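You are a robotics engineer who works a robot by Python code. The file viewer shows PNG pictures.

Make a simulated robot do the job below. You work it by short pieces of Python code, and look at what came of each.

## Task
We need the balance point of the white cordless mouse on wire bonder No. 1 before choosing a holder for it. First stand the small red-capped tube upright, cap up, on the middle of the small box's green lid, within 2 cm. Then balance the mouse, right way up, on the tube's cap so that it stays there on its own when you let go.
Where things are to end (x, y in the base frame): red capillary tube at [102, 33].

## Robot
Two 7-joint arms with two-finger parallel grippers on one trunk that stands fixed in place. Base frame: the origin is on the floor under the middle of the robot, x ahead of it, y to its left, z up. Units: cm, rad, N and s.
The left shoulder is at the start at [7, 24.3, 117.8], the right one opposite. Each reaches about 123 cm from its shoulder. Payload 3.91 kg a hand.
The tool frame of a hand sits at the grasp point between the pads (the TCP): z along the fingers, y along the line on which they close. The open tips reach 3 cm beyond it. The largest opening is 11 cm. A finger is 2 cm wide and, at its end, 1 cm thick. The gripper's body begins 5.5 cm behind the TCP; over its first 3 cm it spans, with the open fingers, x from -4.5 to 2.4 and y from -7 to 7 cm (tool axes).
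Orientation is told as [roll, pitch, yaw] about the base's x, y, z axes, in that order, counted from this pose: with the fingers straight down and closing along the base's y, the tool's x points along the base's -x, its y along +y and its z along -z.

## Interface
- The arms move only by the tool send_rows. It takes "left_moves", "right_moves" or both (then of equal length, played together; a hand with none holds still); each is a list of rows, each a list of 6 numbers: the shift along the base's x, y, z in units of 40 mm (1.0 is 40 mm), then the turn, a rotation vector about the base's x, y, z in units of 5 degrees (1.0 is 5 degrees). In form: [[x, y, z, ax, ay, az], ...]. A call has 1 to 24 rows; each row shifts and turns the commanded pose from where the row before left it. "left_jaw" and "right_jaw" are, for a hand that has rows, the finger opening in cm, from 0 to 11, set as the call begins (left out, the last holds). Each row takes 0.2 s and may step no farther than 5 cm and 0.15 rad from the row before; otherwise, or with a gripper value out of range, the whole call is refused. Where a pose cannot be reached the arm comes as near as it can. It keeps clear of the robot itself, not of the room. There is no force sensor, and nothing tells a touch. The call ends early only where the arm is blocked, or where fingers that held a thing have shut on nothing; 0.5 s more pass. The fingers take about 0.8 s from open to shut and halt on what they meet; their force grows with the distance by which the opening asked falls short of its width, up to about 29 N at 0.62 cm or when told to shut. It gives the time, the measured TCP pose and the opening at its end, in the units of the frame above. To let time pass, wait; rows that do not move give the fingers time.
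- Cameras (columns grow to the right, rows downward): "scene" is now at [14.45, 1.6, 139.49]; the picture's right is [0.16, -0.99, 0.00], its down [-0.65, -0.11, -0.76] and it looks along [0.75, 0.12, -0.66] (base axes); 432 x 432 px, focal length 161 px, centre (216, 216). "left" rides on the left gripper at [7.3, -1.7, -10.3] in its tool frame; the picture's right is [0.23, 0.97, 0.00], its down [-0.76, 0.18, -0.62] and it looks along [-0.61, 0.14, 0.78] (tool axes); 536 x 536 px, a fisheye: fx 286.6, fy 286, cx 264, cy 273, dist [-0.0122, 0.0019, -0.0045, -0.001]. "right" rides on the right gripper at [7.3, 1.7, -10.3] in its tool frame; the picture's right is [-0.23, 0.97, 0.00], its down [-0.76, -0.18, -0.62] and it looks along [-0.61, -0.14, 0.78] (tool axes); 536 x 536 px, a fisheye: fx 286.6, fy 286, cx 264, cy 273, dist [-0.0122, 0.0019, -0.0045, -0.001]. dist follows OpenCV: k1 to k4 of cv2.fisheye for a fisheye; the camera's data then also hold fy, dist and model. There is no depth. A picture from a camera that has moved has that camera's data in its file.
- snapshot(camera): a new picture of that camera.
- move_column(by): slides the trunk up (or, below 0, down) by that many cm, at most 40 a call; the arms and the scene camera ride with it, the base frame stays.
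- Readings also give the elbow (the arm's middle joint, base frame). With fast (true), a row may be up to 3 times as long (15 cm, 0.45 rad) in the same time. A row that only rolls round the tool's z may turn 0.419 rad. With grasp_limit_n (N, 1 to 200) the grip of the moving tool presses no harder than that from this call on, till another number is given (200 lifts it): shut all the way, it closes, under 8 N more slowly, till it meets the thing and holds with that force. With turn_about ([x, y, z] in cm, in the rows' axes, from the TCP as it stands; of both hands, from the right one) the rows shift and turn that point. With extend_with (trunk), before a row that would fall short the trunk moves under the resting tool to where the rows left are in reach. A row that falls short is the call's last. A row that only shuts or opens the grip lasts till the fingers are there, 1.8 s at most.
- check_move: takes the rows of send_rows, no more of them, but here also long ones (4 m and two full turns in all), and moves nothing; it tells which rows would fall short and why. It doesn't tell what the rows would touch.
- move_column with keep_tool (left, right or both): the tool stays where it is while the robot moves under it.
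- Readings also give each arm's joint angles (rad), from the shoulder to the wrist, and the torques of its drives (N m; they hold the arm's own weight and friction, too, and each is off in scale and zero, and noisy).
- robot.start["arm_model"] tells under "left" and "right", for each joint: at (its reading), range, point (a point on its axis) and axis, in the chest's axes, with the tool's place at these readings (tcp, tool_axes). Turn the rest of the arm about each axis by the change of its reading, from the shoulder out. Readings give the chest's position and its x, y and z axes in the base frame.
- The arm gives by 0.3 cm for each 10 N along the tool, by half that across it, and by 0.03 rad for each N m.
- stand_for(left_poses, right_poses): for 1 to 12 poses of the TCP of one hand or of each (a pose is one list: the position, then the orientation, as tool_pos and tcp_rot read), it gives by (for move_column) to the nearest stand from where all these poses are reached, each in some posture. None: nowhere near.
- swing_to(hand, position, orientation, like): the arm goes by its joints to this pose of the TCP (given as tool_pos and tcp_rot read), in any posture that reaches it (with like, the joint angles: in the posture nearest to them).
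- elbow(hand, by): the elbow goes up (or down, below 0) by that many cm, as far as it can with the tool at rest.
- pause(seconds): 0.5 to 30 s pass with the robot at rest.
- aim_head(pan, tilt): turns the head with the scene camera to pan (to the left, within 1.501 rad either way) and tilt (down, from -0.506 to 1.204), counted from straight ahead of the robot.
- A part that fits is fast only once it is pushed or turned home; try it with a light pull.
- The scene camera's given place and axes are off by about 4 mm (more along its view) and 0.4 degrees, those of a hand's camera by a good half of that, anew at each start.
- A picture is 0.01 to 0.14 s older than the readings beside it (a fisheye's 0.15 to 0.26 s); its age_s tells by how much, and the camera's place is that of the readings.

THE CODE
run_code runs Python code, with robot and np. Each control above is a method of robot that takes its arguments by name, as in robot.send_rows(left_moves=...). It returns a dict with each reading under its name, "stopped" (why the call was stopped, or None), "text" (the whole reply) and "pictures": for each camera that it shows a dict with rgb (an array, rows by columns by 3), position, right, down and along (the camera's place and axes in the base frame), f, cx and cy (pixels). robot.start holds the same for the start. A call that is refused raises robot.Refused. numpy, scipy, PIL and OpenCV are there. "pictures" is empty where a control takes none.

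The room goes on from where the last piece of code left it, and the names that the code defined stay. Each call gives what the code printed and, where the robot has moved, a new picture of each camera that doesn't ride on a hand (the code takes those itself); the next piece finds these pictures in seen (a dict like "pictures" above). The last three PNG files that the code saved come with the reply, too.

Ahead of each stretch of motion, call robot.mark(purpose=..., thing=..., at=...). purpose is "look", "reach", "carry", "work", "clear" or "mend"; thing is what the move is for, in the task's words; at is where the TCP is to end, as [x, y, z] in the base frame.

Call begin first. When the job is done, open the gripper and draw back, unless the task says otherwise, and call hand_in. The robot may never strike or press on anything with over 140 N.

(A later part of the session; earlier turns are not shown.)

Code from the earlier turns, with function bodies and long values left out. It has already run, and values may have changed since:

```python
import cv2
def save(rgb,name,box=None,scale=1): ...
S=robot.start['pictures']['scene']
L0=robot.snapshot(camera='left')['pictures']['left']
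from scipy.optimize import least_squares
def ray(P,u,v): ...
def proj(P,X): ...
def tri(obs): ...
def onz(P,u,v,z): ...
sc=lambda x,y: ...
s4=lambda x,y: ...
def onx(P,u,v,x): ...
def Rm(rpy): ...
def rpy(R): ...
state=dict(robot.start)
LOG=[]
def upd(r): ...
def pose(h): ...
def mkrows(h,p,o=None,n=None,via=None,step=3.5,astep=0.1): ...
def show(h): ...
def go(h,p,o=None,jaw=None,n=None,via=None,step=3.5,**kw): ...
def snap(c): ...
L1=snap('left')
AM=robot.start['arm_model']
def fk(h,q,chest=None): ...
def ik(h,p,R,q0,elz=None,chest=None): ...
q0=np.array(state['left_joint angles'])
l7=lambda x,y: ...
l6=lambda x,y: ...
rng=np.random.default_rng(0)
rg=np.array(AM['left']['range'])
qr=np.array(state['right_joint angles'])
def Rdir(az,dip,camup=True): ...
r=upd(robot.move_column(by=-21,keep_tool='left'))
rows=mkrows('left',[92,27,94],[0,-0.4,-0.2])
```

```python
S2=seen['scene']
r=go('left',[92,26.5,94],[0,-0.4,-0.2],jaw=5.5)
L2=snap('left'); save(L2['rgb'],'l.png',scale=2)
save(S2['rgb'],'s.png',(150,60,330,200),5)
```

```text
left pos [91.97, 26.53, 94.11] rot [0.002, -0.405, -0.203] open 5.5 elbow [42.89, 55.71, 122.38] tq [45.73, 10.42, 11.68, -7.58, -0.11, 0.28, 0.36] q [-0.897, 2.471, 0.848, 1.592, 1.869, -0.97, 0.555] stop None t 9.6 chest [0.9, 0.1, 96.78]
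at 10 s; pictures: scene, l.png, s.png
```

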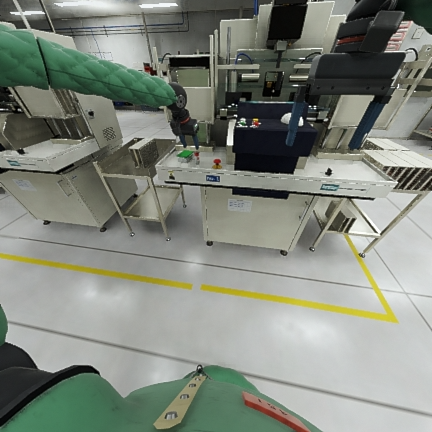

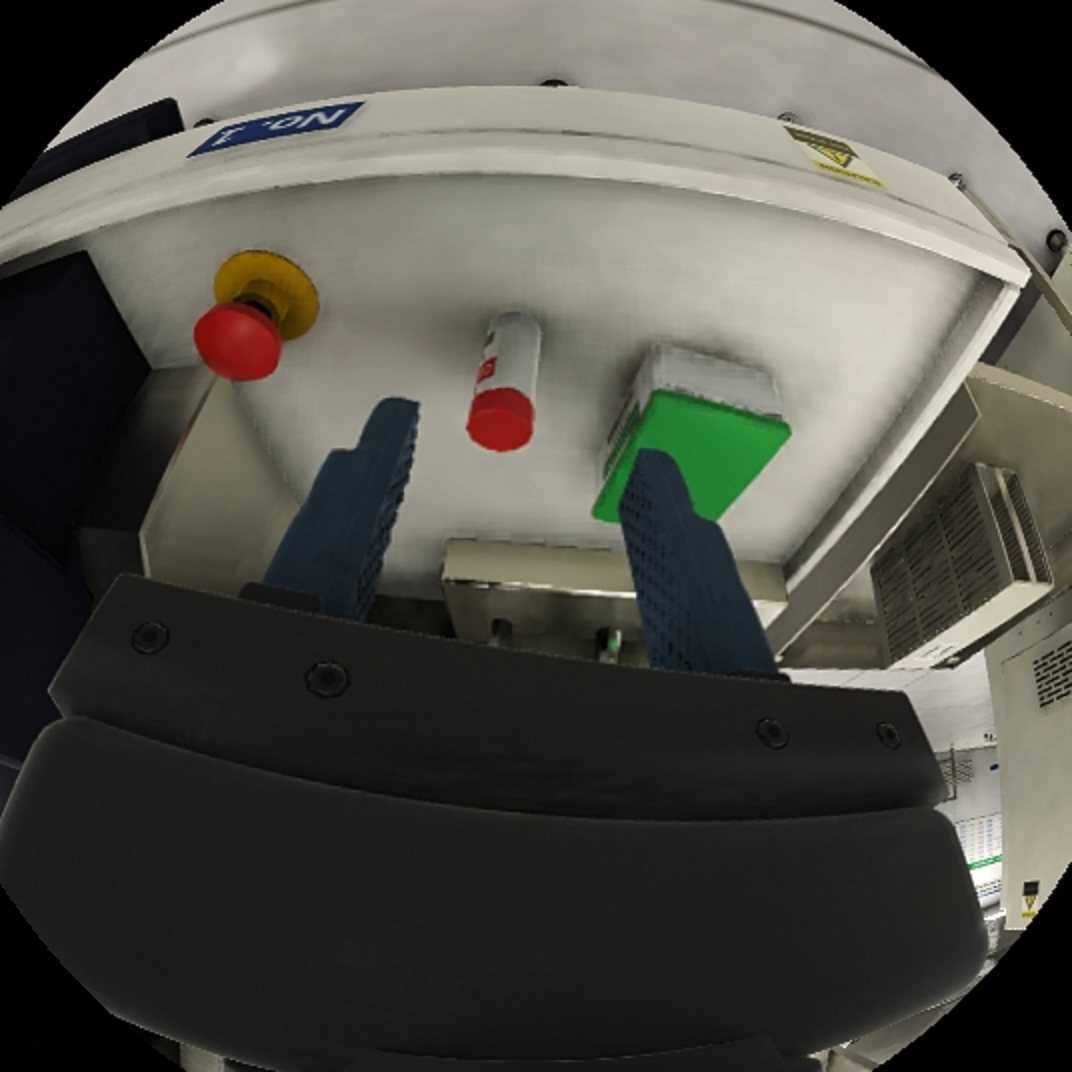

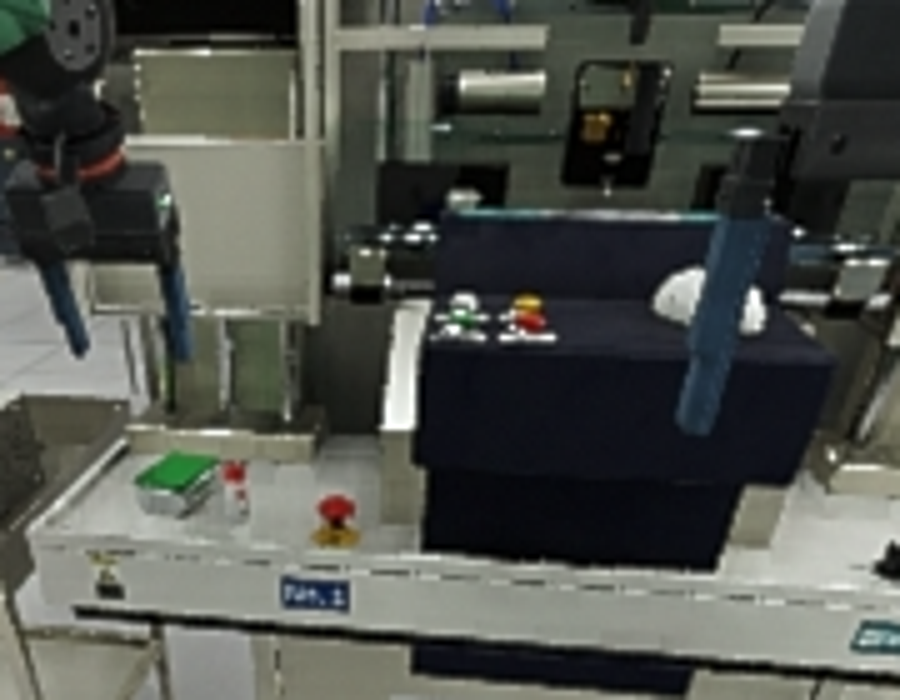

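```python
s5=lambda x,y:(150+x/5-.5,60+y/5-.5)
print('mag',tri([(S,*s4(335,648)),(S2,*s5(316,322))]), tri([(S,*s4(325,540)),(S2,*s5(305,143))]))
print('console FR',tri([(S,*sc(832,322)),(S2,*s5(832,357))]),'FL',tri([(S,*sc(425,298)),(S2,*s5(420,350))]),'back top',tri([(S,*sc(468,127)),(S2,*s5(455,216))]))
print('green btn',tri([(S,*sc(468,264)),(S2,*s5(463,318))]))
print('cap',tri([(S,*sc(239,354)),(S2,*s5(235,466))]))
def avgsnap(c,n=6):
    Ps=[snap(c) for i in range(n)]; P=dict(Ps[-1]); P['rgb']=np.mean([p['rgb'] for p in Ps],0); return P
L2=avgsnap('left')
save(L2['rgb'],'l.png',(200,140,310,240),9)
save(L2['rgb'],'l2.png',(285,160,405,275),8)
```

```text
mag (array([111.985,  19.208,  98.838]), [array([ 0.1, -0. ]), array([-0.1,  0. ])]) (array([113.479,  20.557, 114.044]), [array([0.4, 0. ]), array([-0.5, -0. ])])
console FR (array([ 82.914, -23.849, 103.7  ]), [array([-0.6, -0.1]), array([0.7, 0.1])]) FL (array([ 82.632,   5.872, 103.176]), [array([0.1, 0. ]), array([-0.2,  0. ])]) back top (array([102.499,   4.559, 109.543]), [array([-0.3, -0. ]), array([0.4, 0. ])])
green btn (array([ 85.509,   2.89 , 104.862]), [array([0.1, 0. ]), array([-0.1,  0. ])])
cap (array([94.515, 24.577, 89.199]), [array([ 0.1, -0. ]), array([-0.1,  0. ])])
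at 10 s; pictures: l.png, l2.png
```

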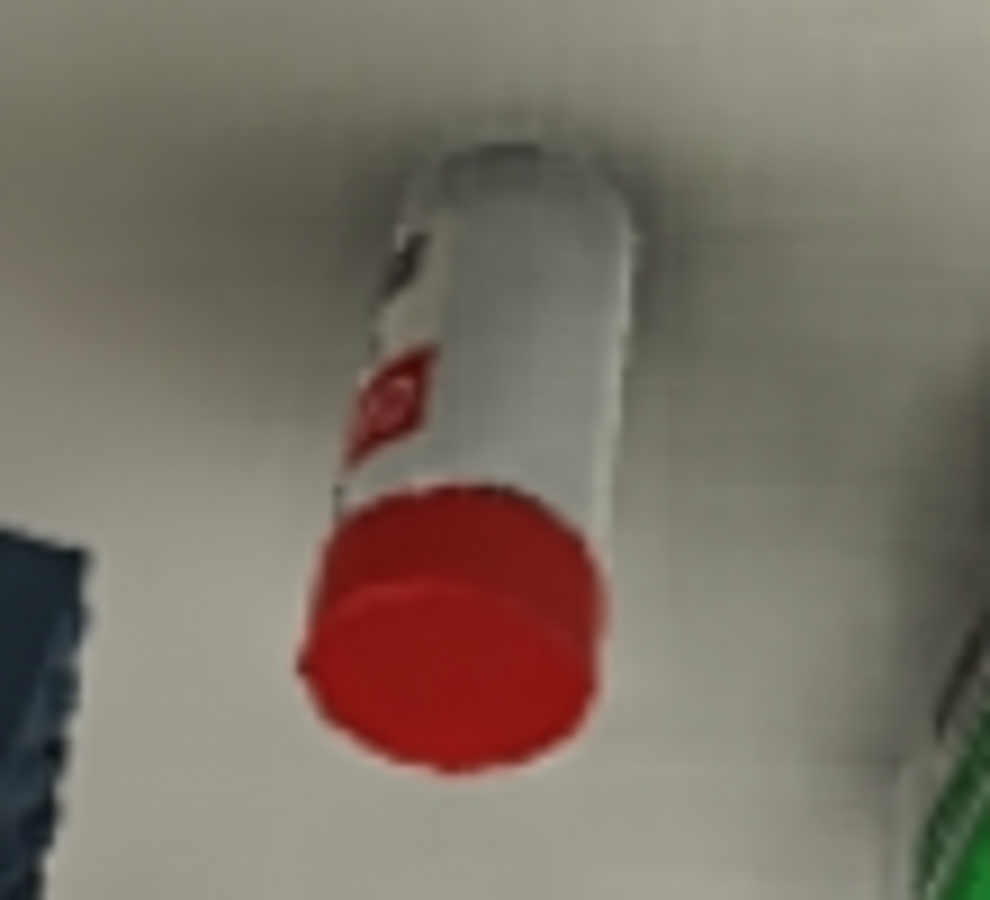

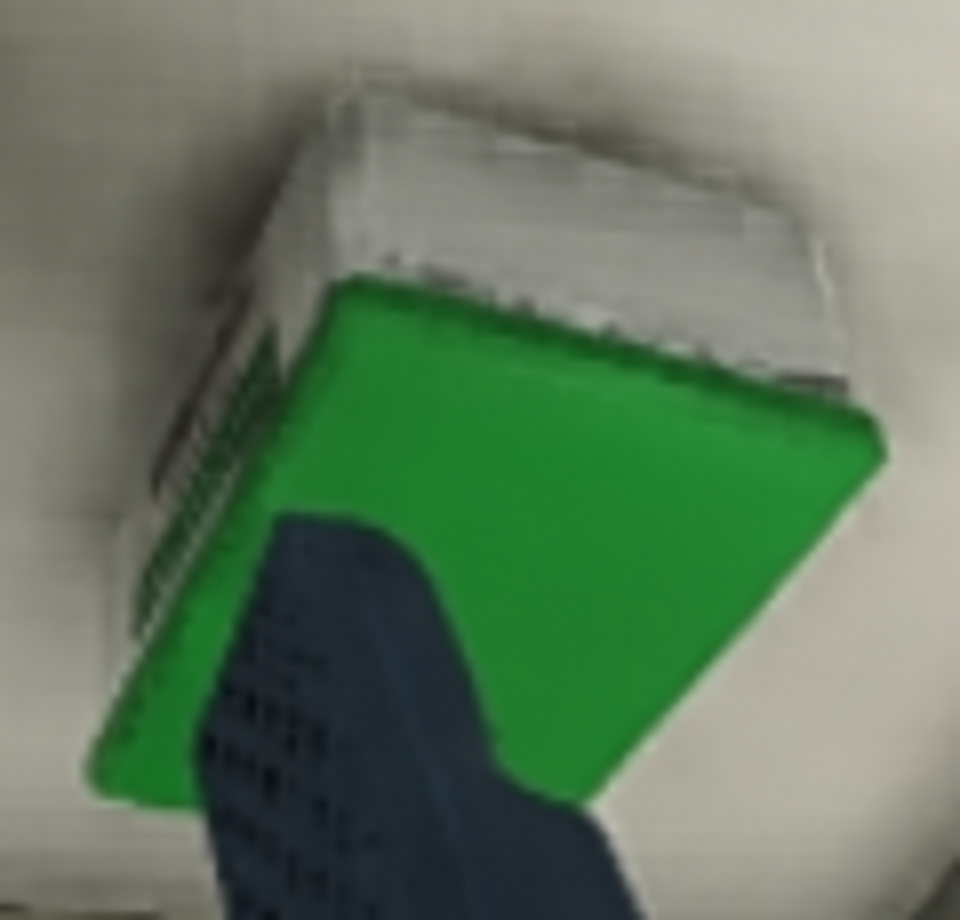

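```python
l9=lambda x,y:(200+x/9-.5,140+y/9-.5)
l8=lambda x,y:(285+x/8-.5,160+y/8-.5)
print('cap',tri([(L2,*l9(450,678)),(L1,*l7(173,368))]))
print('basefront',tri([(L2,*l9(520,146)),(L1,*l7(255,118))]))
print('lid c',tri([(L2,*l8(337,313)),(L1,*l7(545,352))]),tri([(L2,*l8(889,460)),(L1,*l7(889,470))]),tri([(L2,*l8(85,795)),(L1,*l7(379,664))]))
print('box base',tri([(L2,*l8(798,215)),(L1,*l7(862,328))]),tri([(L2,*l8(355,85)),(L1,*l7(575,230))]))
def contour(score,thr,seed,up=6,rad=45):
    u,v=int(seed[0]),int(seed[1]); x0,y0=max(0,u-rad),max(0,v-rad)
    c=score[y0:v+rad,x0:u+rad].astype(np.float32)
    c=cv2.resize(c,None,fx=up,fy=up,interpolation=cv2.INTER_LINEAR)
    cs,_=cv2.findContours((c>thr).astype(np.uint8),cv2.RETR_EXTERNAL,cv2.CHAIN_APPROX_NONE)
    c=max(cs,key=lambda k:cv2.pointPolygonTest(k,(float((u-x0)*up),float((v-y0)*up)),True))[:,0,:]
    return (c+.5)/up-.5+[x0,y0]
def red(P):
    a=np.asarray(P['rgb'],float); return a[...,0]-a[...,1]
from scipy.spatial import ConvexHull
def hulld(uv,pts):
    E=ConvexHull(uv).equations; return (pts@E[:,:2].T+E[:,2]).max(1)
th=np.linspace(0,2*np.pi,72,endpoint=False)
def circ(x,y,z,r): return np.stack([x+r*np.cos(th),y+r*np.sin(th),z+0*th],1)
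C1=contour(red(L1),60,l7(173,360))[::6];C2=contour(red(L2),55,l9(450,650))[::6]
def f(p):
    X=np.vstack([circ(p[0],p[1],p[2],p[3]),circ(p[0],p[1],p[2]-p[4],p[3])])
    return np.r_[hulld(proj(L1,X),C1),hulld(proj(L2,X),C2)]
s=least_squares(f,[96,25,88,1.1,1]);print(s.x,np.std(s.fun))
for P,uv in ((L2,l9(520,146)),(L1,l7(255,118))):
    o,d=ray(P,*uv); dd=np.hypot(*(s.x[:2]-o[:2]))-s.x[3]; print('base z',o[2]+d[2]*dd/np.hypot(*d[:2]))
```

```text
cap (array([97.414, 24.607, 86.692]), [array([-1.9,  0.1]), array([1.3, 0.1])])
basefront (array([97.893, 24.404, 78.778]), [array([-1.1,  0.2]), array([ 0.8, -0. ])])
lid c (array([96.873, 30.414, 85.007]), [array([-1.9,  1.7]), array([ 1.4, -1. ])]) (array([97.266, 36.355, 85.616]), [array([-1. ,  1.3]), array([ 0.7, -0.8])]) (array([105.358,  28.825,  85.331]), [array([-1. ,  0.3]), array([ 0.7, -0.1])])
box base (array([96.823, 35.766, 82.577]), [array([-0.6,  1.1]), array([ 0.5, -0.7])]) (array([95.475, 30.464, 83.276]), [array([-1.6,  2.6]), array([ 1.3, -1.6])])
[97.914 24.603 86.302  1.237  1.091] 0.9361799780151994
base z 80.30059581651054
base z 80.58044184742293
at 10 s; pictures: none, as the robot has not moved
```

```python
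def f(p):
    X=np.vstack([circ(p[0],p[1],p[2],p[3]),circ(p[0],p[1],p[2]-p[4],p[3])])
    return np.r_[hulld(proj(L1,X)+p[5:7],C1),hulld(proj(L2,X),C2),p[5:7]*0.3]
s=least_squares(f,[96,25,88,1.1,1,0,0]);print(s.x,np.std(s.fun))
h2=lambda x,y:(x/2-.5,y/2-.5)
print('yellow',tri([(L1,*h2(259,268)),(L2,*h2(266,296))]))
print('estop',tri([(L1,*h2(238,294)),(L2,*h2(238,342))]))
print('corner',tri([(L1,*h2(805,301)),(L2,*h2(1029,277)),(L0,*h2(441,467))]))
print('label',tri([(L1,*h2(355,139)),(L2,*h2(364,102)),(L0,*h2(238,406))]),tri([(L1,*h2(227,155)),(L2,*h2(187,157)),(L0,*h2(182,414))]))
for z in (81,81.5,82,82.5): print(z,onz(L2,*l9(520,146),z),onz(L1,*l7(255,118),z))
for z in (86,87,88): print(z,onz(L2,*l9(450,678),z),onz(L1,*l7(173,368),z))
print(L1['position'],L2['position'])
```

```text
[96.267 24.887 87.689  1.121  0.998 -2.705  1.999] 0.19117007667553734
yellow (array([96.222, 12.269, 79.47 ]), [array([-0. , -0.6]), array([0.2, 0.8])])
estop (array([95.879, 12.53 , 83.209]), [array([0., 0.]), array([ 0., -0.])])
corner (array([87.923, 44.916, 82.931]), [array([ 0.9, -0.7]), array([-0.8, -0.7]), array([-0.2,  0.7])])
label (array([87.372, 18.053, 77.335]), [array([ 0.5, -0. ]), array([-2.8, -0. ]), array([0.6, 0.2])]) (array([87.455, 11.443, 80.774]), [array([1.2, 0.3]), array([-1.8,  1.6]), array([ 0.1, -0.6])])
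81 [96.133 24.758 81.   ] [96.348 24.574 81.   ]
81.5 [95.745 24.814 81.5  ] [95.993 24.635 81.5  ]
82 [95.357 24.87  82.   ] [95.638 24.697 82.   ]
82.5 [94.969 24.927 82.5  ] [95.282 24.758 82.5  ]
86 [98.208 24.643 86.   ] [98.075 24.353 86.   ]
87 [97.024 24.801 87.   ] [97.148 24.511 87.   ]
88 [95.84 24.96 88.  ] [96.22  24.669 88.   ]
[ 75.49  28.19 110.35] [ 80.92  26.96 100.6 ]
at 10 s; pictures: none, as the robot has not moved
```

```python
r=go('left',[94,25.4,88.6],[0,-0.4,-0.2],jaw=4.6)
L3=avgsnap('left'); save(L3['rgb'],'l.png',scale=2)
C3=contour(red(L3),50,proj(L3,[96.5,24.9,87.2]),rad=60)[::8]
def f(p):
    X=np.vstack([circ(p[0],p[1],p[2],p[3]),circ(p[0],p[1],p[2]-p[4],p[3])])
    return np.r_[hulld(proj(L1,X)+p[5:7],C1),hulld(proj(L2,X)+p[7:9],C2),hulld(proj(L3,X),C3),p[5:9]*0.5]
s=least_squares(f,[96,25,88,1.1,1,0,0,0,0]);print(s.x,np.std(s.fun))
```

```text
left pos [94.03, 25.3, 88.39] rot [-0.001, -0.394, -0.203] open 4.6 elbow [45.89, 53.78, 120.41] tq [48.83, 9.11, 11.66, -7.22, -0.18, 0.44, 0.58] q [-0.974, 2.513, 0.833, 1.55, 1.854, -0.911, 0.564] stop None t 10.6 chest [0.93, 0.09, 96.78]
[99.815 24.522 85.66   1.292  1.133 -1.158 -7.943  0.072 -8.783] 1.640635721196515
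at 11 s; pictures: scene, l.png
```

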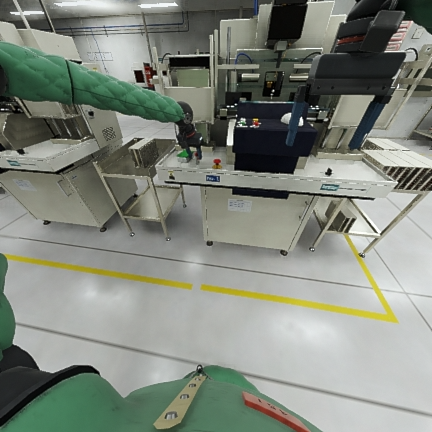

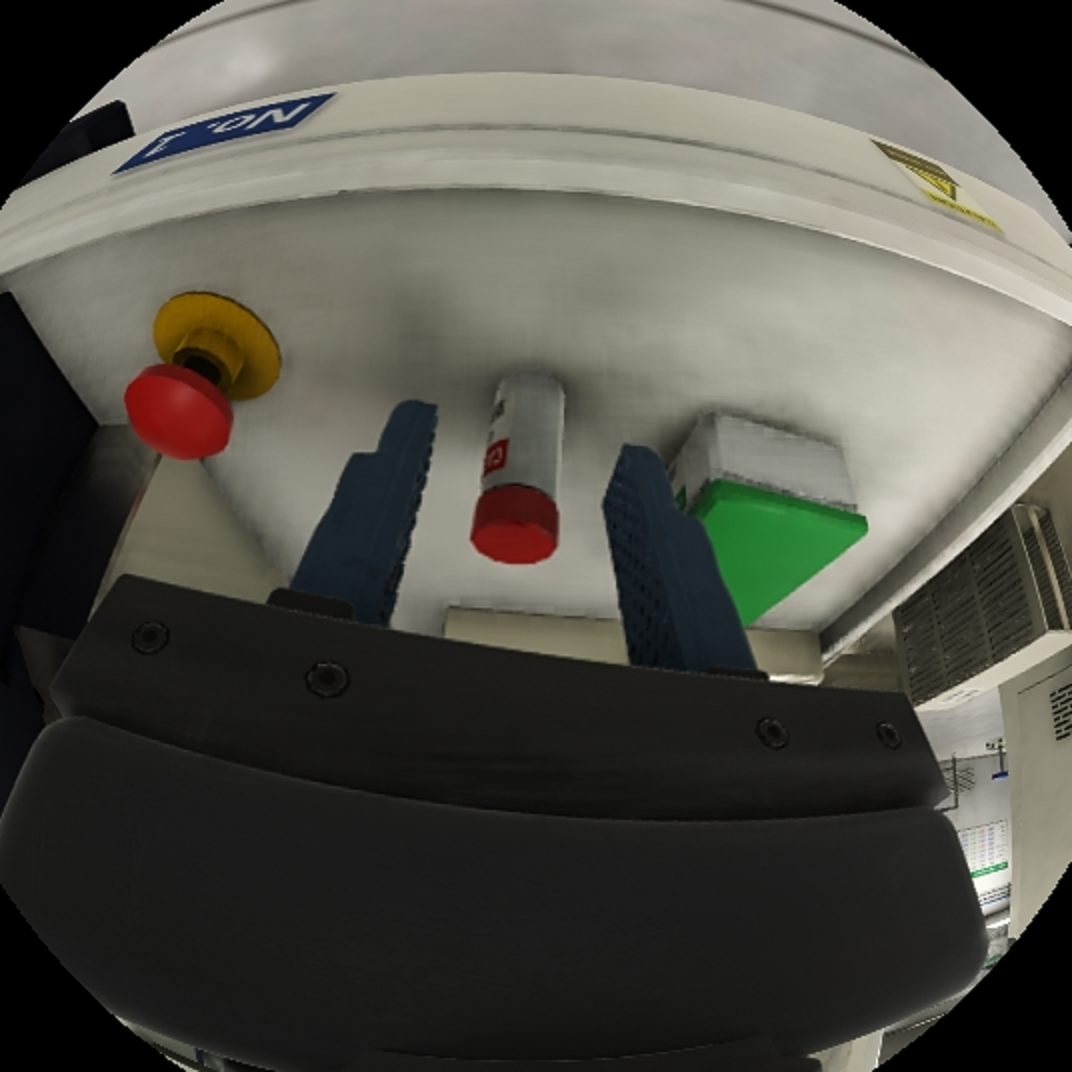

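```python
def red(P):
    a=np.asarray(P['rgb'],float); return a[...,0]-1.65*a[...,1]
C1=contour(red(L1),0,l7(173,360))[::6];C2=contour(red(L2),0,l9(450,650))[::6]
C3=contour(red(L3),0,(257,265),rad=60)[::8]
s=least_squares(f,[96,25,88,1.1,1,0,0,0,0]);print(s.x,np.std(s.fun))
save(L3['rgb'],'l.png',(205,175,315,290),9)
save(L3['rgb'],'l2.png',(325,195,445,320),8)
```

```text
[96.602 24.749 87.334  1.139  1.115 -1.98   2.166  1.042  0.938] 0.30335672459478186
at 11 s; pictures: l.png, l2.png
```

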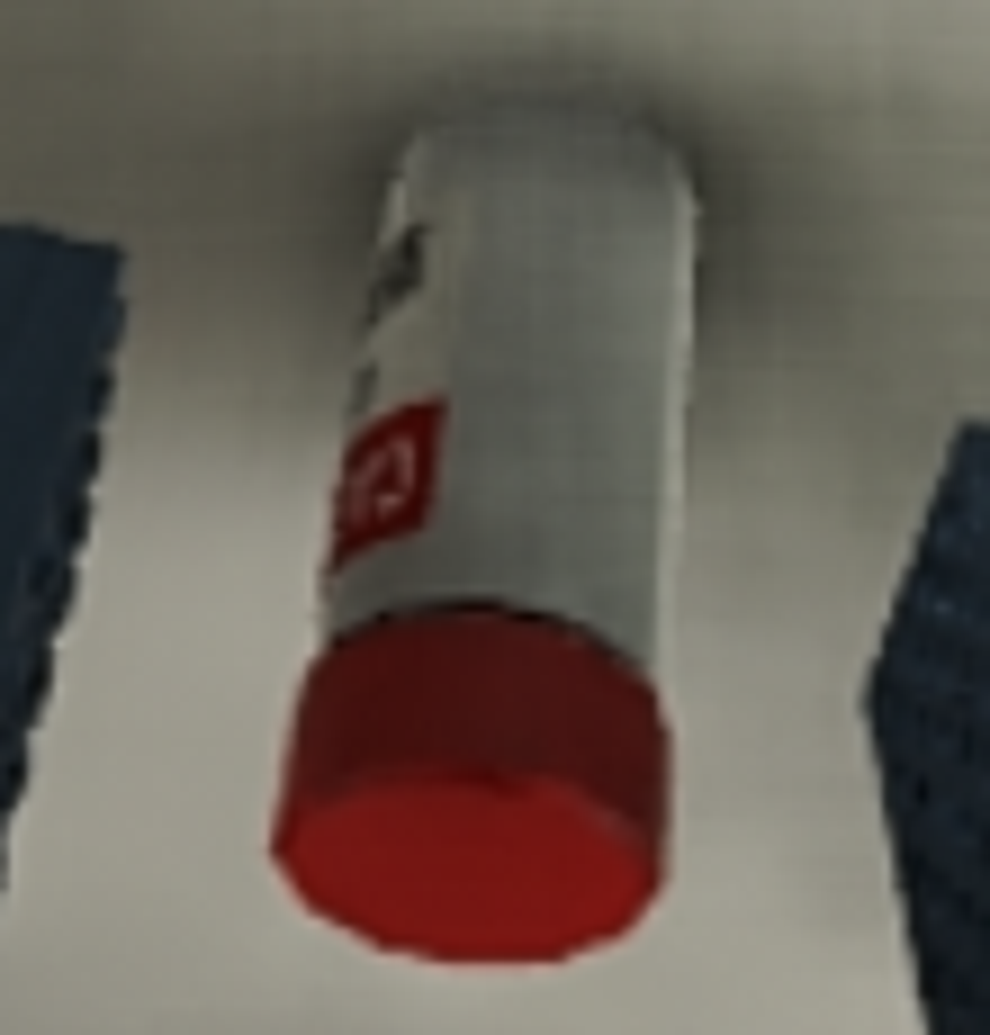

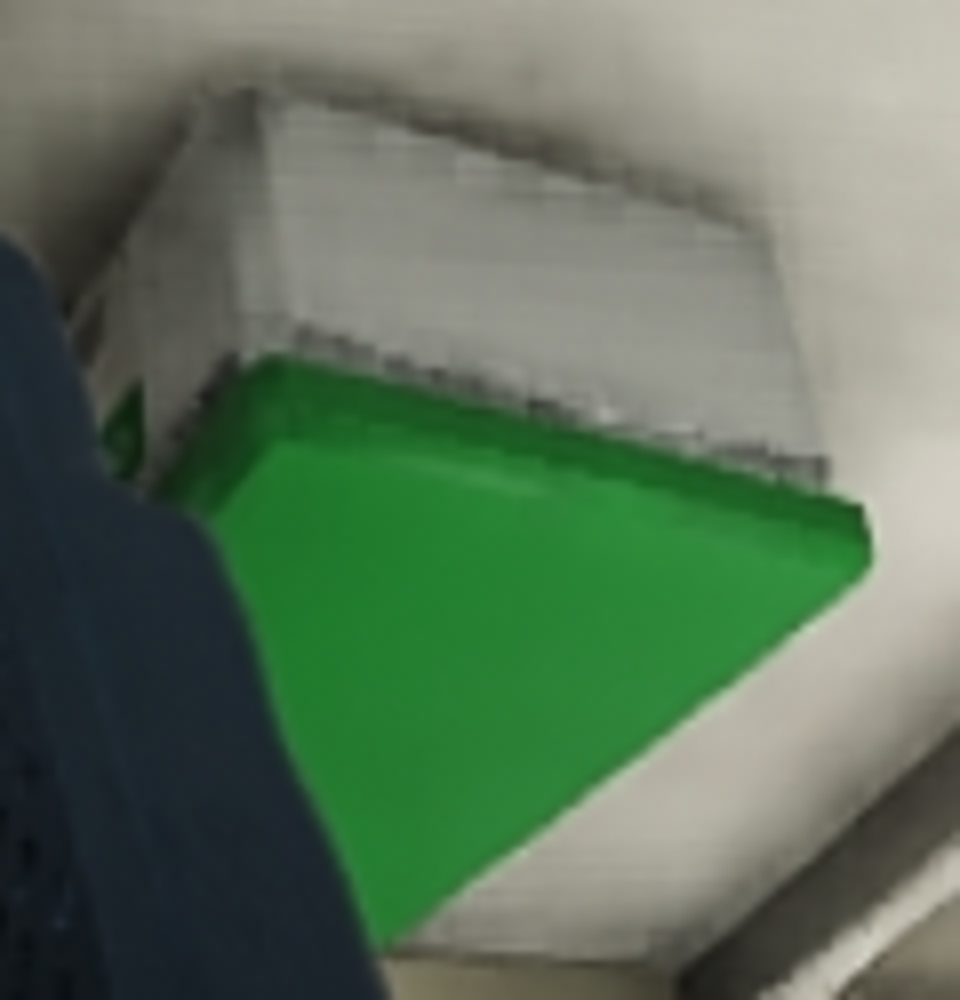

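```python
capfit=s.x.copy()
a9=lambda x,y:(205+x/9-.5,175+y/9-.5); a8=lambda x,y:(325+x/8-.5,195+y/8-.5)
for P,uv in ((L3,a9(555,95)),(L2,l9(520,146)),(L1,l7(255,118))):
    o,d=ray(P,*uv); dd=np.hypot(*(s.x[:2]-o[:2]))-s.x[3]; print('base z',o[2]+d[2]*dd/np.hypot(*d[:2]))
print(tri([(L3,*a8(875,570)),(L2,*l8(889,460)),(L1,*l7(889,470)),(L0,*l6(469,465))]))
print(tri([(L3,*a8(275,447)),(L2,*l8(345,313)),(L1,*l7(555,352)),(L0,*l6(322,420))]))
print(tri([(L3,*a8(765,235)),(L2,*l8(798,215)),(L1,*l7(862,328))]))
# where the tube lies between the pads, as the camera sees them
p,R=pose('left')
for uv in (a9(125,245),a9(960,420)):
    o,d=ray(L3,*uv); o=R.T@(o-p); d=R.T@d; print('tip corner',o+d*(3-o[2])/d[2])
print('cap in tool',R.T@(s.x[:3]-p))
r=go('left',[96.1,24.87,87.7],[0,-0.4,-0.2],n=3)
L4=avgsnap('left',2); save(L4['rgb'],'l.png',(130,150,400,350),4)
```

```text
base z 81.71763852481838
base z 81.85858819488963
base z 82.27296631826789
(array([97.395, 36.398, 85.456]), [array([-0.2,  1.7]), array([-1.4,  0.8]), array([ 0.7, -0.9]), array([ 0.2, -0.3])])
(array([96.174, 30.408, 85.757]), [array([-1.3,  1.7]), array([-0.9,  2.6]), array([ 0.6, -1.4]), array([ 0.4, -0.5])])
(array([97.176, 35.954, 82.073]), [array([-0.4,  1.2]), array([-0.9,  0.3]), array([ 1. , -0.8])])
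tip corner [ 1.149 -2.695  3.   ]
tip corner [1.143 2.224 3.   ]
cap in tool [-2.023 -0.019  1.985]
left pos [96.15, 24.89, 87.72] rot [0.0, -0.401, -0.204] open 4.6 elbow [47.48, 52.4, 119.45] tq [50.28, 9.07, 11.14, -6.72, -0.09, 0.5, 0.65] q [-1.005, 2.541, 0.841, 1.494, 1.862, -0.902, 0.543] stop None t 11.6 chest [0.94, 0.07, 96.78]
at 12 s; pictures: scene, l.png
```

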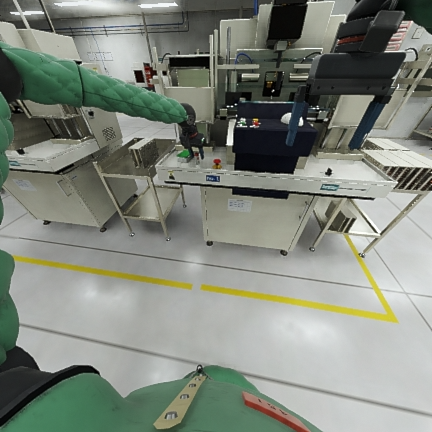

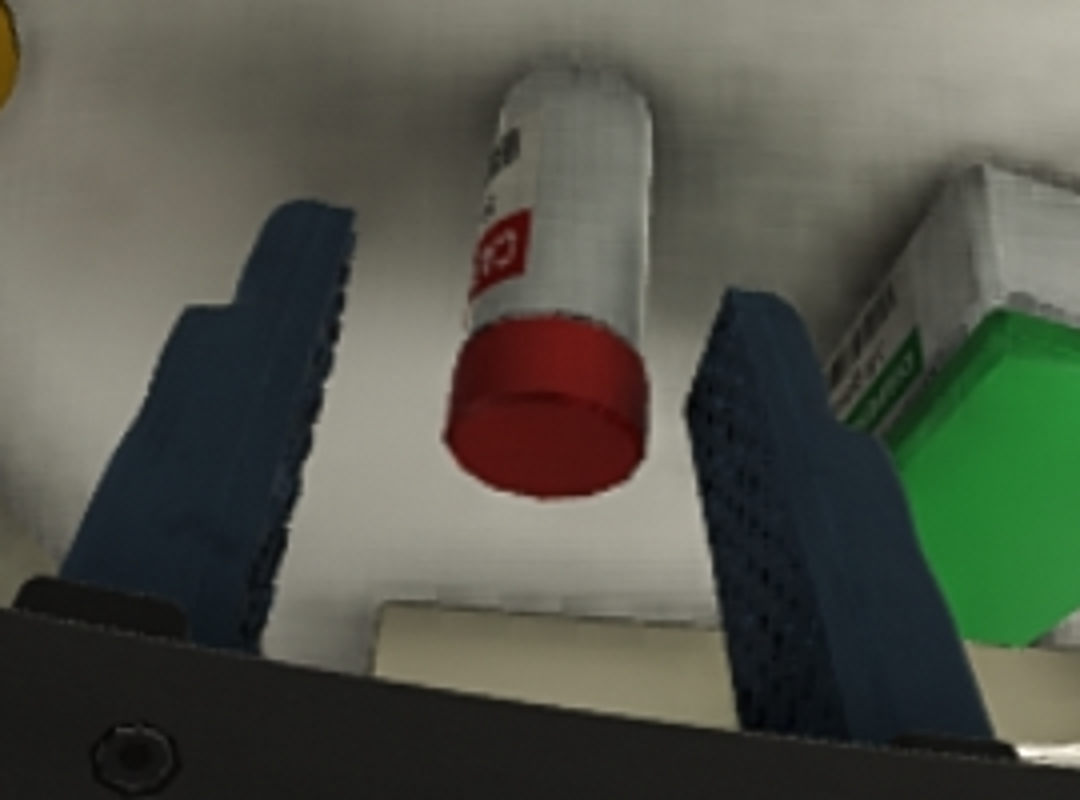

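```python
Z=[0]*6
r=upd(robot.send_rows(left_moves=[[0.01,0.045,0,0,0,0]]+[Z]*4,left_jaw=0,grasp_limit_n=8)); show('left')
L5=avgsnap('left',3); save(L5['rgb'],'l.png',(130,150,400,350),4)
```

```text
left pos [96.1, 25.1, 87.9] rot [-0.009, -0.404, -0.195] open 2.52 elbow [47.23, 52.87, 119.3] tq [48.58, 9.27, 12.65, -7.45, -0.01, 0.3, 0.52] q [-1.005, 2.536, 0.841, 1.494, 1.864, -0.897, 0.545] stop None t 13.2 chest [0.91, 0.09, 96.78]
at 13 s; pictures: scene, l.png
```

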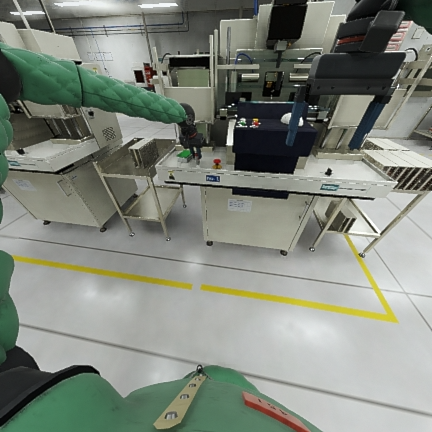

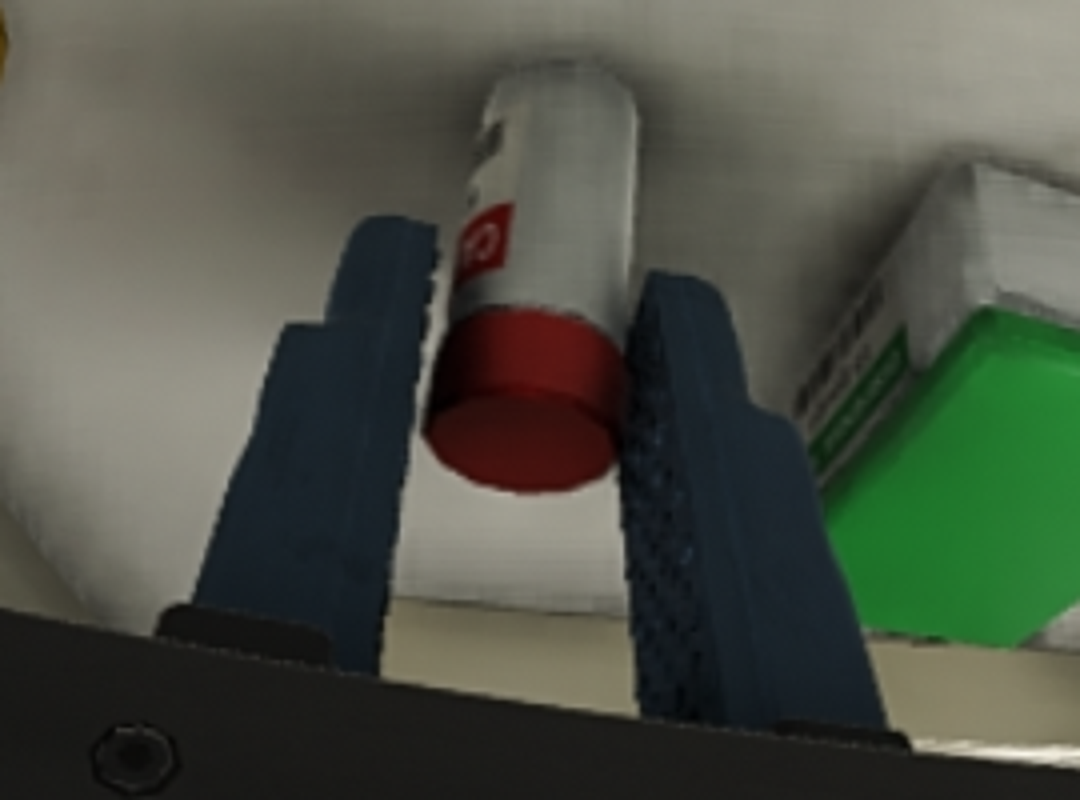

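```python
r=upd(robot.pause(seconds=0.5)); show('left')
L5=avgsnap('left',3); save(L5['rgb'],'l.png',(130,150,400,350),4)
for l in LOG: print(l['right_tool_pos'],l['right_tcp_rot'],l['right_joint torques'])
```

```text
left pos [96.14, 24.99, 87.86] rot [-0.009, -0.402, -0.195] open 2.28 elbow [46.88, 52.8, 119.29] tq [49.53, 8.09, 11.5, -7.95, -0.22, 0.34, 0.54] q [-1.007, 2.538, 0.843, 1.492, 1.868, -0.899, 0.545] stop None t 13.9 chest [0.92, 0.08, 96.78]
[52.55, -13.62, 130.74] [-0.001, 0.002, 0.0] [39.4, -9.66, 14.27, -13.67, 0.4, 0.0, -0.43]
[52.49, -13.59, 109.74] [-0.001, 0.002, 0.0] [37.1, -9.94, 13.22, -12.84, 0.06, 0.03, -0.31]
[52.5, -13.61, 109.71] [-0.001, 0.002, 0.0] [39.61, -10.49, 13.08, -13.07, 0.39, -0.01, -0.38]
[52.49, -13.63, 109.7] [-0.001, 0.002, 0.0] [39.65, -9.58, 13.79, -13.68, 0.52, 0.13, -0.52]
[52.64, -13.74, 109.84] [-0.001, 0.002, 0.0] [39.2, -9.09, 13.62, -13.98, 0.45, 0.03, -0.47]
[52.62, -13.73, 109.85] [-0.001, 0.002, 0.0] [39.52, -9.82, 13.11, -13.5, 0.2, 0.07, -0.38]
[52.63, -13.74, 109.85] [-0.001, 0.002, 0.0] [38.83, -9.29, 13.64, -13.04, 0.33, 0.19, -0.4]
at 14 s; pictures: scene, l.png
```

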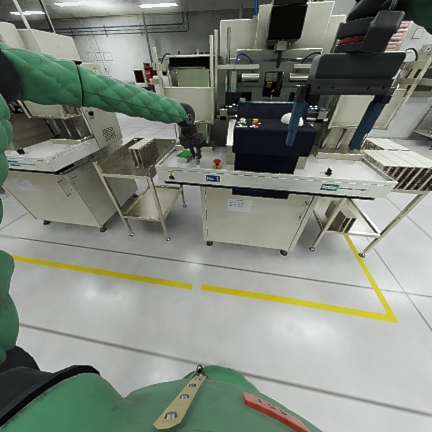

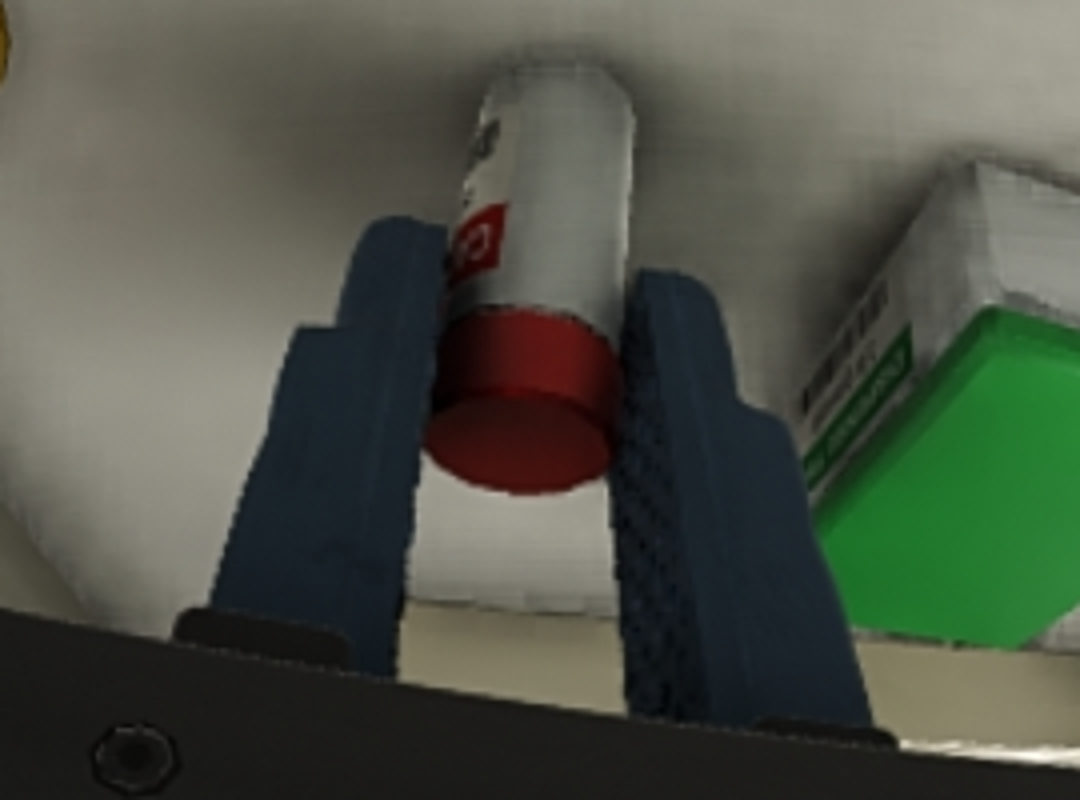

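```python
c4=lambda x,y:(130+x/4-.5,150+y/4-.5)
def zat(P,uv,xy):
    o,d=ray(P,*uv); return o[2]+d[2]*np.hypot(*(np.array(xy)-o[:2]))/np.hypot(*d[:2])
print('box corner base/top',zat(L3,a8(255,90),(96.6,30.5)),zat(L3,a8(275,447),(96.5,30.4)))
print('tube base',zat(L5,c4(560,62),(95.5,24.9)))
pg,Rg=pose('left')
robot.mark(purpose='carry',thing='small red-capped tube',at=[101.2,32.85,91.5])
r=go('left',[101.2,32.85,92.5],via=[pg+[0,0,5.5],pg+[0,0.5,6.5],[101.2,32.85,94.5]],n=11)
L6=avgsnap('left',4); save(L6['rgb'],'l.png',(130,120,400,350),4)
```

```text
box corner base/top 81.77088498935956 85.44677420886498
tube base 82.02223615712975
left pos [101.2, 33.01, 92.2] rot [-0.009, -0.402, -0.195] open 2.28 elbow [47.35, 53.9, 117.99] tq [51.06, 10.81, 11.03, -8.24, -0.14, 0.44, 0.33] q [-1.033, 2.51, 0.888, 1.293, 1.962, -0.99, 0.316] stop None t 16.6 chest [0.93, 0.12, 96.78]
at 17 s; pictures: scene, l.png
```

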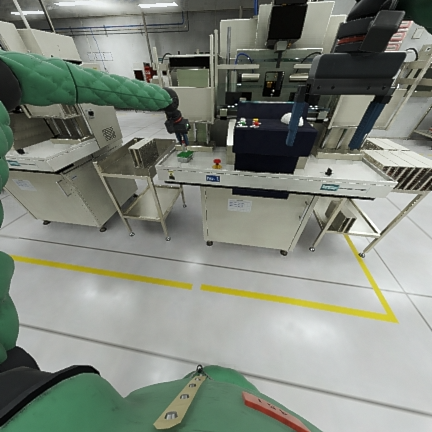

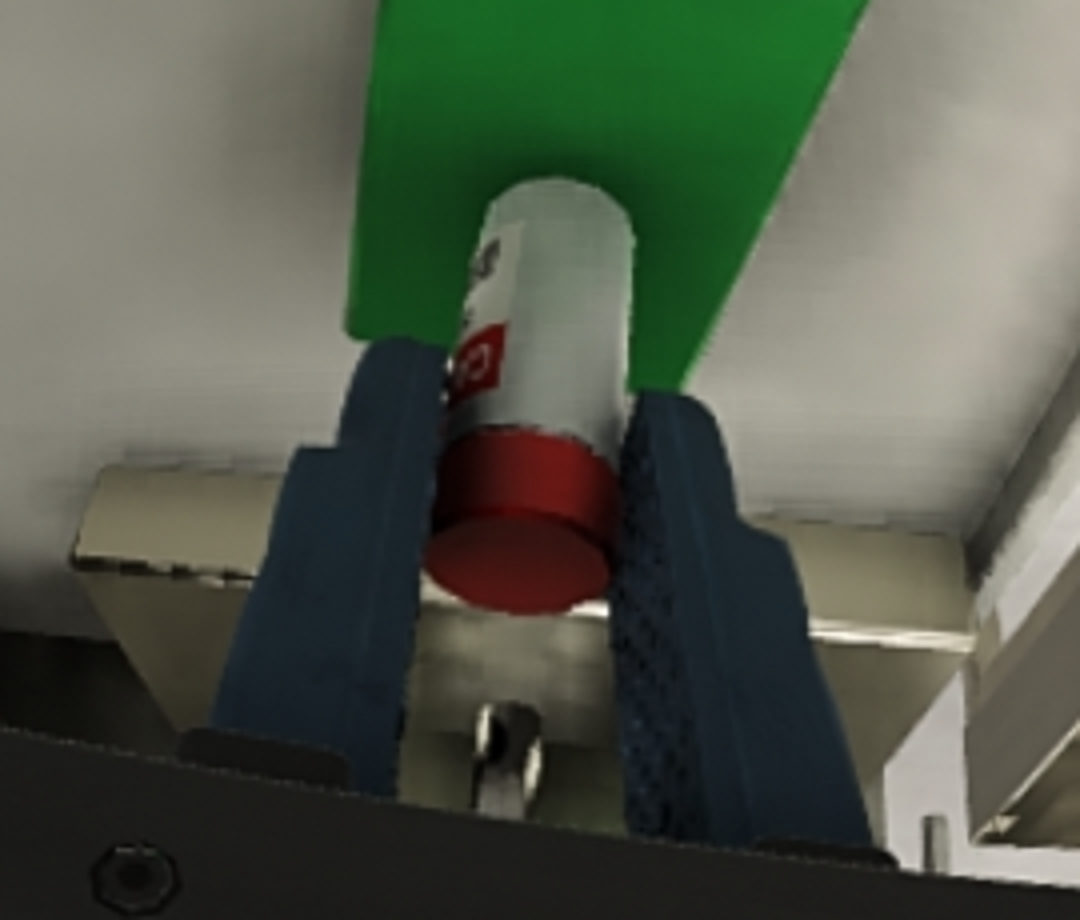

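```python
save(L6['rgb'],'l.png',(200,80,380,240),6)
def green(P):
    a=np.asarray(P['rgb'],float); return a[...,1]-1.45*a[...,0]
def lidpts(p,rc=0.3):
    x,y,z,a,l,w,t=p[:7]; out=[]
    for sx,sy,a0 in ((1,1,0),(-1,1,1),(-1,-1,2),(1,-1,3)):
        for k in np.linspace(0,1,6):
            an=(a0+k)*np.pi/2; out.append([sx*(l/2-rc)+rc*np.cos(an),sy*(w/2-rc)+rc*np.sin(an)])
    o=np.array(out)@np.array([[np.cos(a),np.sin(a)],[-np.sin(a),np.cos(a)]])+[x,y]
    return np.vstack([np.c_[o,np.full(len(o),z)],np.c_[o,np.full(len(o),z-t)]])
def virt(P,target):
    a=np.array(target)-P['position'];a/=np.linalg.norm(a); r=np.cross(a,[0,0,1.]);r/=np.linalg.norm(r)
    return dict(position=P['position'],along=a,right=r,down=np.cross(a,r),f=286.,cx=0,cy=0)
def tov(P,V,C): return proj(V,np.array([sum(ray(P,*c)) for c in C]))
p0=np.array([101.55,32.5,85.5,-0.17,9.2,6.2,0.5]); D=[]
for P,seed in ((L0,[101,32.5,85.5]),(L1,[101,32.5,85.5]),(L2,[98,34,85.5]),(L3,[98,34,85.5]),(L5,[98,34,85.5]),(L6,[98,34,85.5])):
    V=virt(P,p0[:3]); C=contour(green(P),0,proj(P,seed),rad=130)[::12]; C=tov(P,V,C)
    C=C[hulld(C,C)>-0.6]; D.append((V,C))
def f(p):
    X=lidpts(p); o=p[7:].reshape(-1,2)
    return np.concatenate([hulld(proj(V,X)+o[i],C) for i,(V,C) in enumerate(D)]+[p[7:]*0.7])
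s=least_squares(f,np.r_[p0,np.zeros(12)],loss='soft_l1',f_scale=0.5);print(s.x,np.std(s.fun)); lidfit=s.x.copy()
p,R=pose('left'); tb=p+R@Rg.T@(np.array([96.6,24.72,81.9])-pg); print('tube base now',tb)
```

```text
[101.056  32.66   85.494  -0.173   9.165   6.134   0.397   0.138  -1.852
   1.675  -1.386   0.442   0.518  -0.019   2.524  -1.234  -1.601   0.032
  -3.261] 2.759183263440491
tube base now [101.66  32.74  86.24]
at 17 s; pictures: l.png
```

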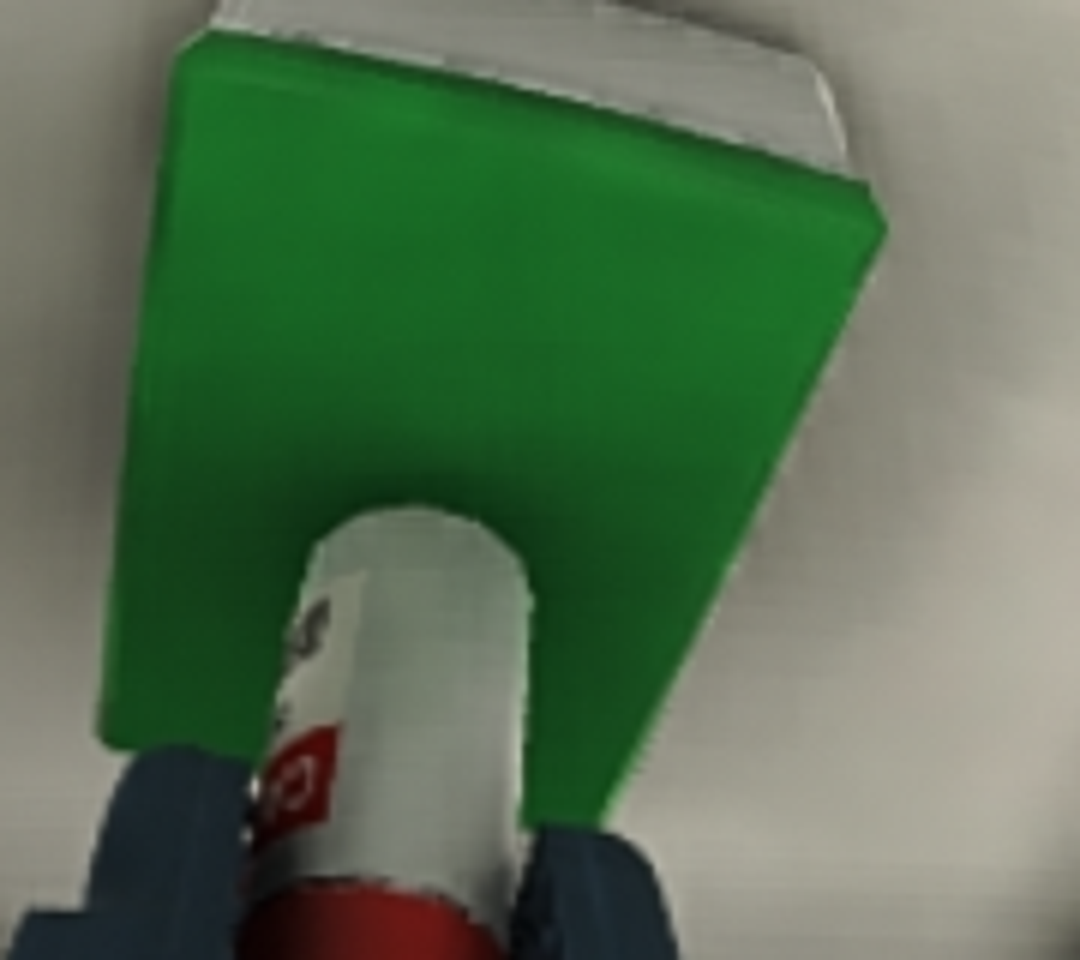

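```python
r=upd(robot.send_rows(left_moves=[[-.02,0,-.08,0,0,0],[0,0,-.06,0,0,0],[0,0,-.035,0,0,0],[0,0,-.02,0,0,0]])); show('left')
L7=avgsnap('left',4); save(L7['rgb'],'l.png',(200,80,380,240),6)
def lidshift(P,Pref):
    Q=dict(Pref);Q['rgb']=P['rgb']
    V=virt(Q,p0[:3]); C=contour(green(Q),0,proj(Q,[98,34,85.5]),rad=130)[::6]; C=tov(Q,V,C); C=C[hulld(C,C)>-0.6]
    def f(t):
        p=lidfit[:7].copy();p[:3]+=t; return hulld(proj(V,lidpts(p)),C)
    return least_squares(f,[0,0,0],loss='cauchy',f_scale=0.5).x
print(lidshift(L6,L6),lidshift(L7,L6))
def capc(P): 
    C=contour(red(P),0,(261,250),rad=45); return C.min(0),C.max(0)
print(capc(L5),capc(L6),capc(L7))
```

```text
left pos [101.19, 33.1, 91.64] rot [-0.009, -0.402, -0.195] open 2.28 elbow [47.14, 54.12, 117.29] tq [49.97, 10.01, 11.95, -7.29, 0.06, 0.37, 0.34] q [-1.045, 2.505, 0.899, 1.299, 1.946, -0.99, 0.323] stop None t 17.7 chest [0.93, 0.12, 96.77]
[ 0.122 -0.011  0.122] [ 0.214 -0.019  0.749]
(array([235.75, 226.75]), array([286.083, 272.75 ])) (array([235.75 , 226.417]), array([285.25 , 273.083])) (array([235.75 , 226.417]), array([285.417, 273.25 ]))
at 18 s; pictures: scene, l.png
```

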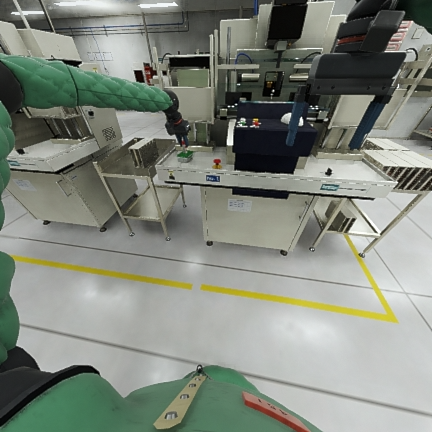

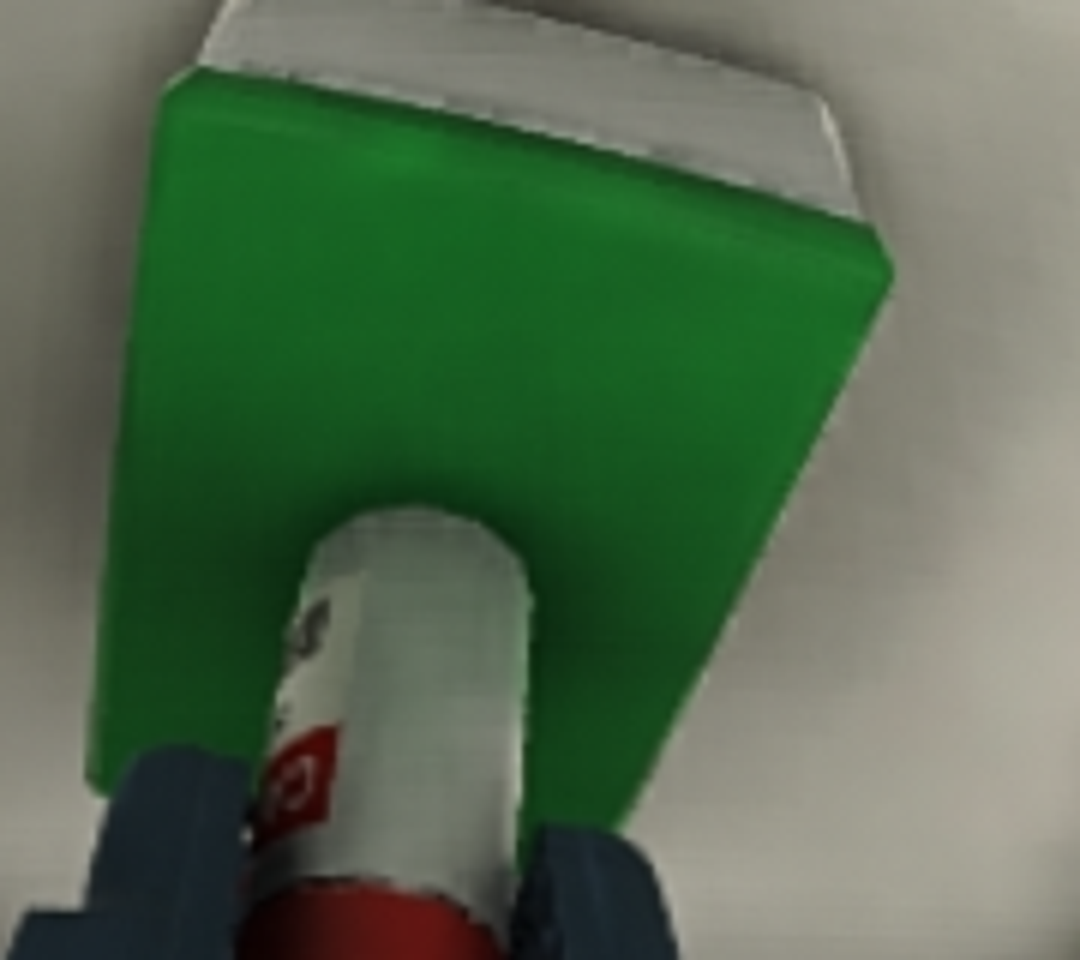

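```python
r=upd(robot.send_rows(left_moves=[[0,0,-.03,0,0,0],[0,0,-.02,0,0,0]])); show('left')
L8=avgsnap('left',4); save(L8['rgb'],'l.png',(200,80,380,240),6)
print(lidshift(L8,L6),capc(L8))
```

```text
left pos [101.12, 33.09, 91.65] rot [-0.009, -0.402, -0.195] open 2.28 elbow [47.42, 54.06, 117.42] tq [49.72, 8.67, 10.48, -7.81, 0.06, 0.23, 0.59] q [-1.045, 2.506, 0.899, 1.297, 1.946, -0.988, 0.323] stop None t 18.2 chest [0.92, 0.11, 96.78]
[ 0.164 -0.011  0.801] (array([235.583, 226.583]), array([285.25, 273.25]))
at 18 s; pictures: scene, l.png
```

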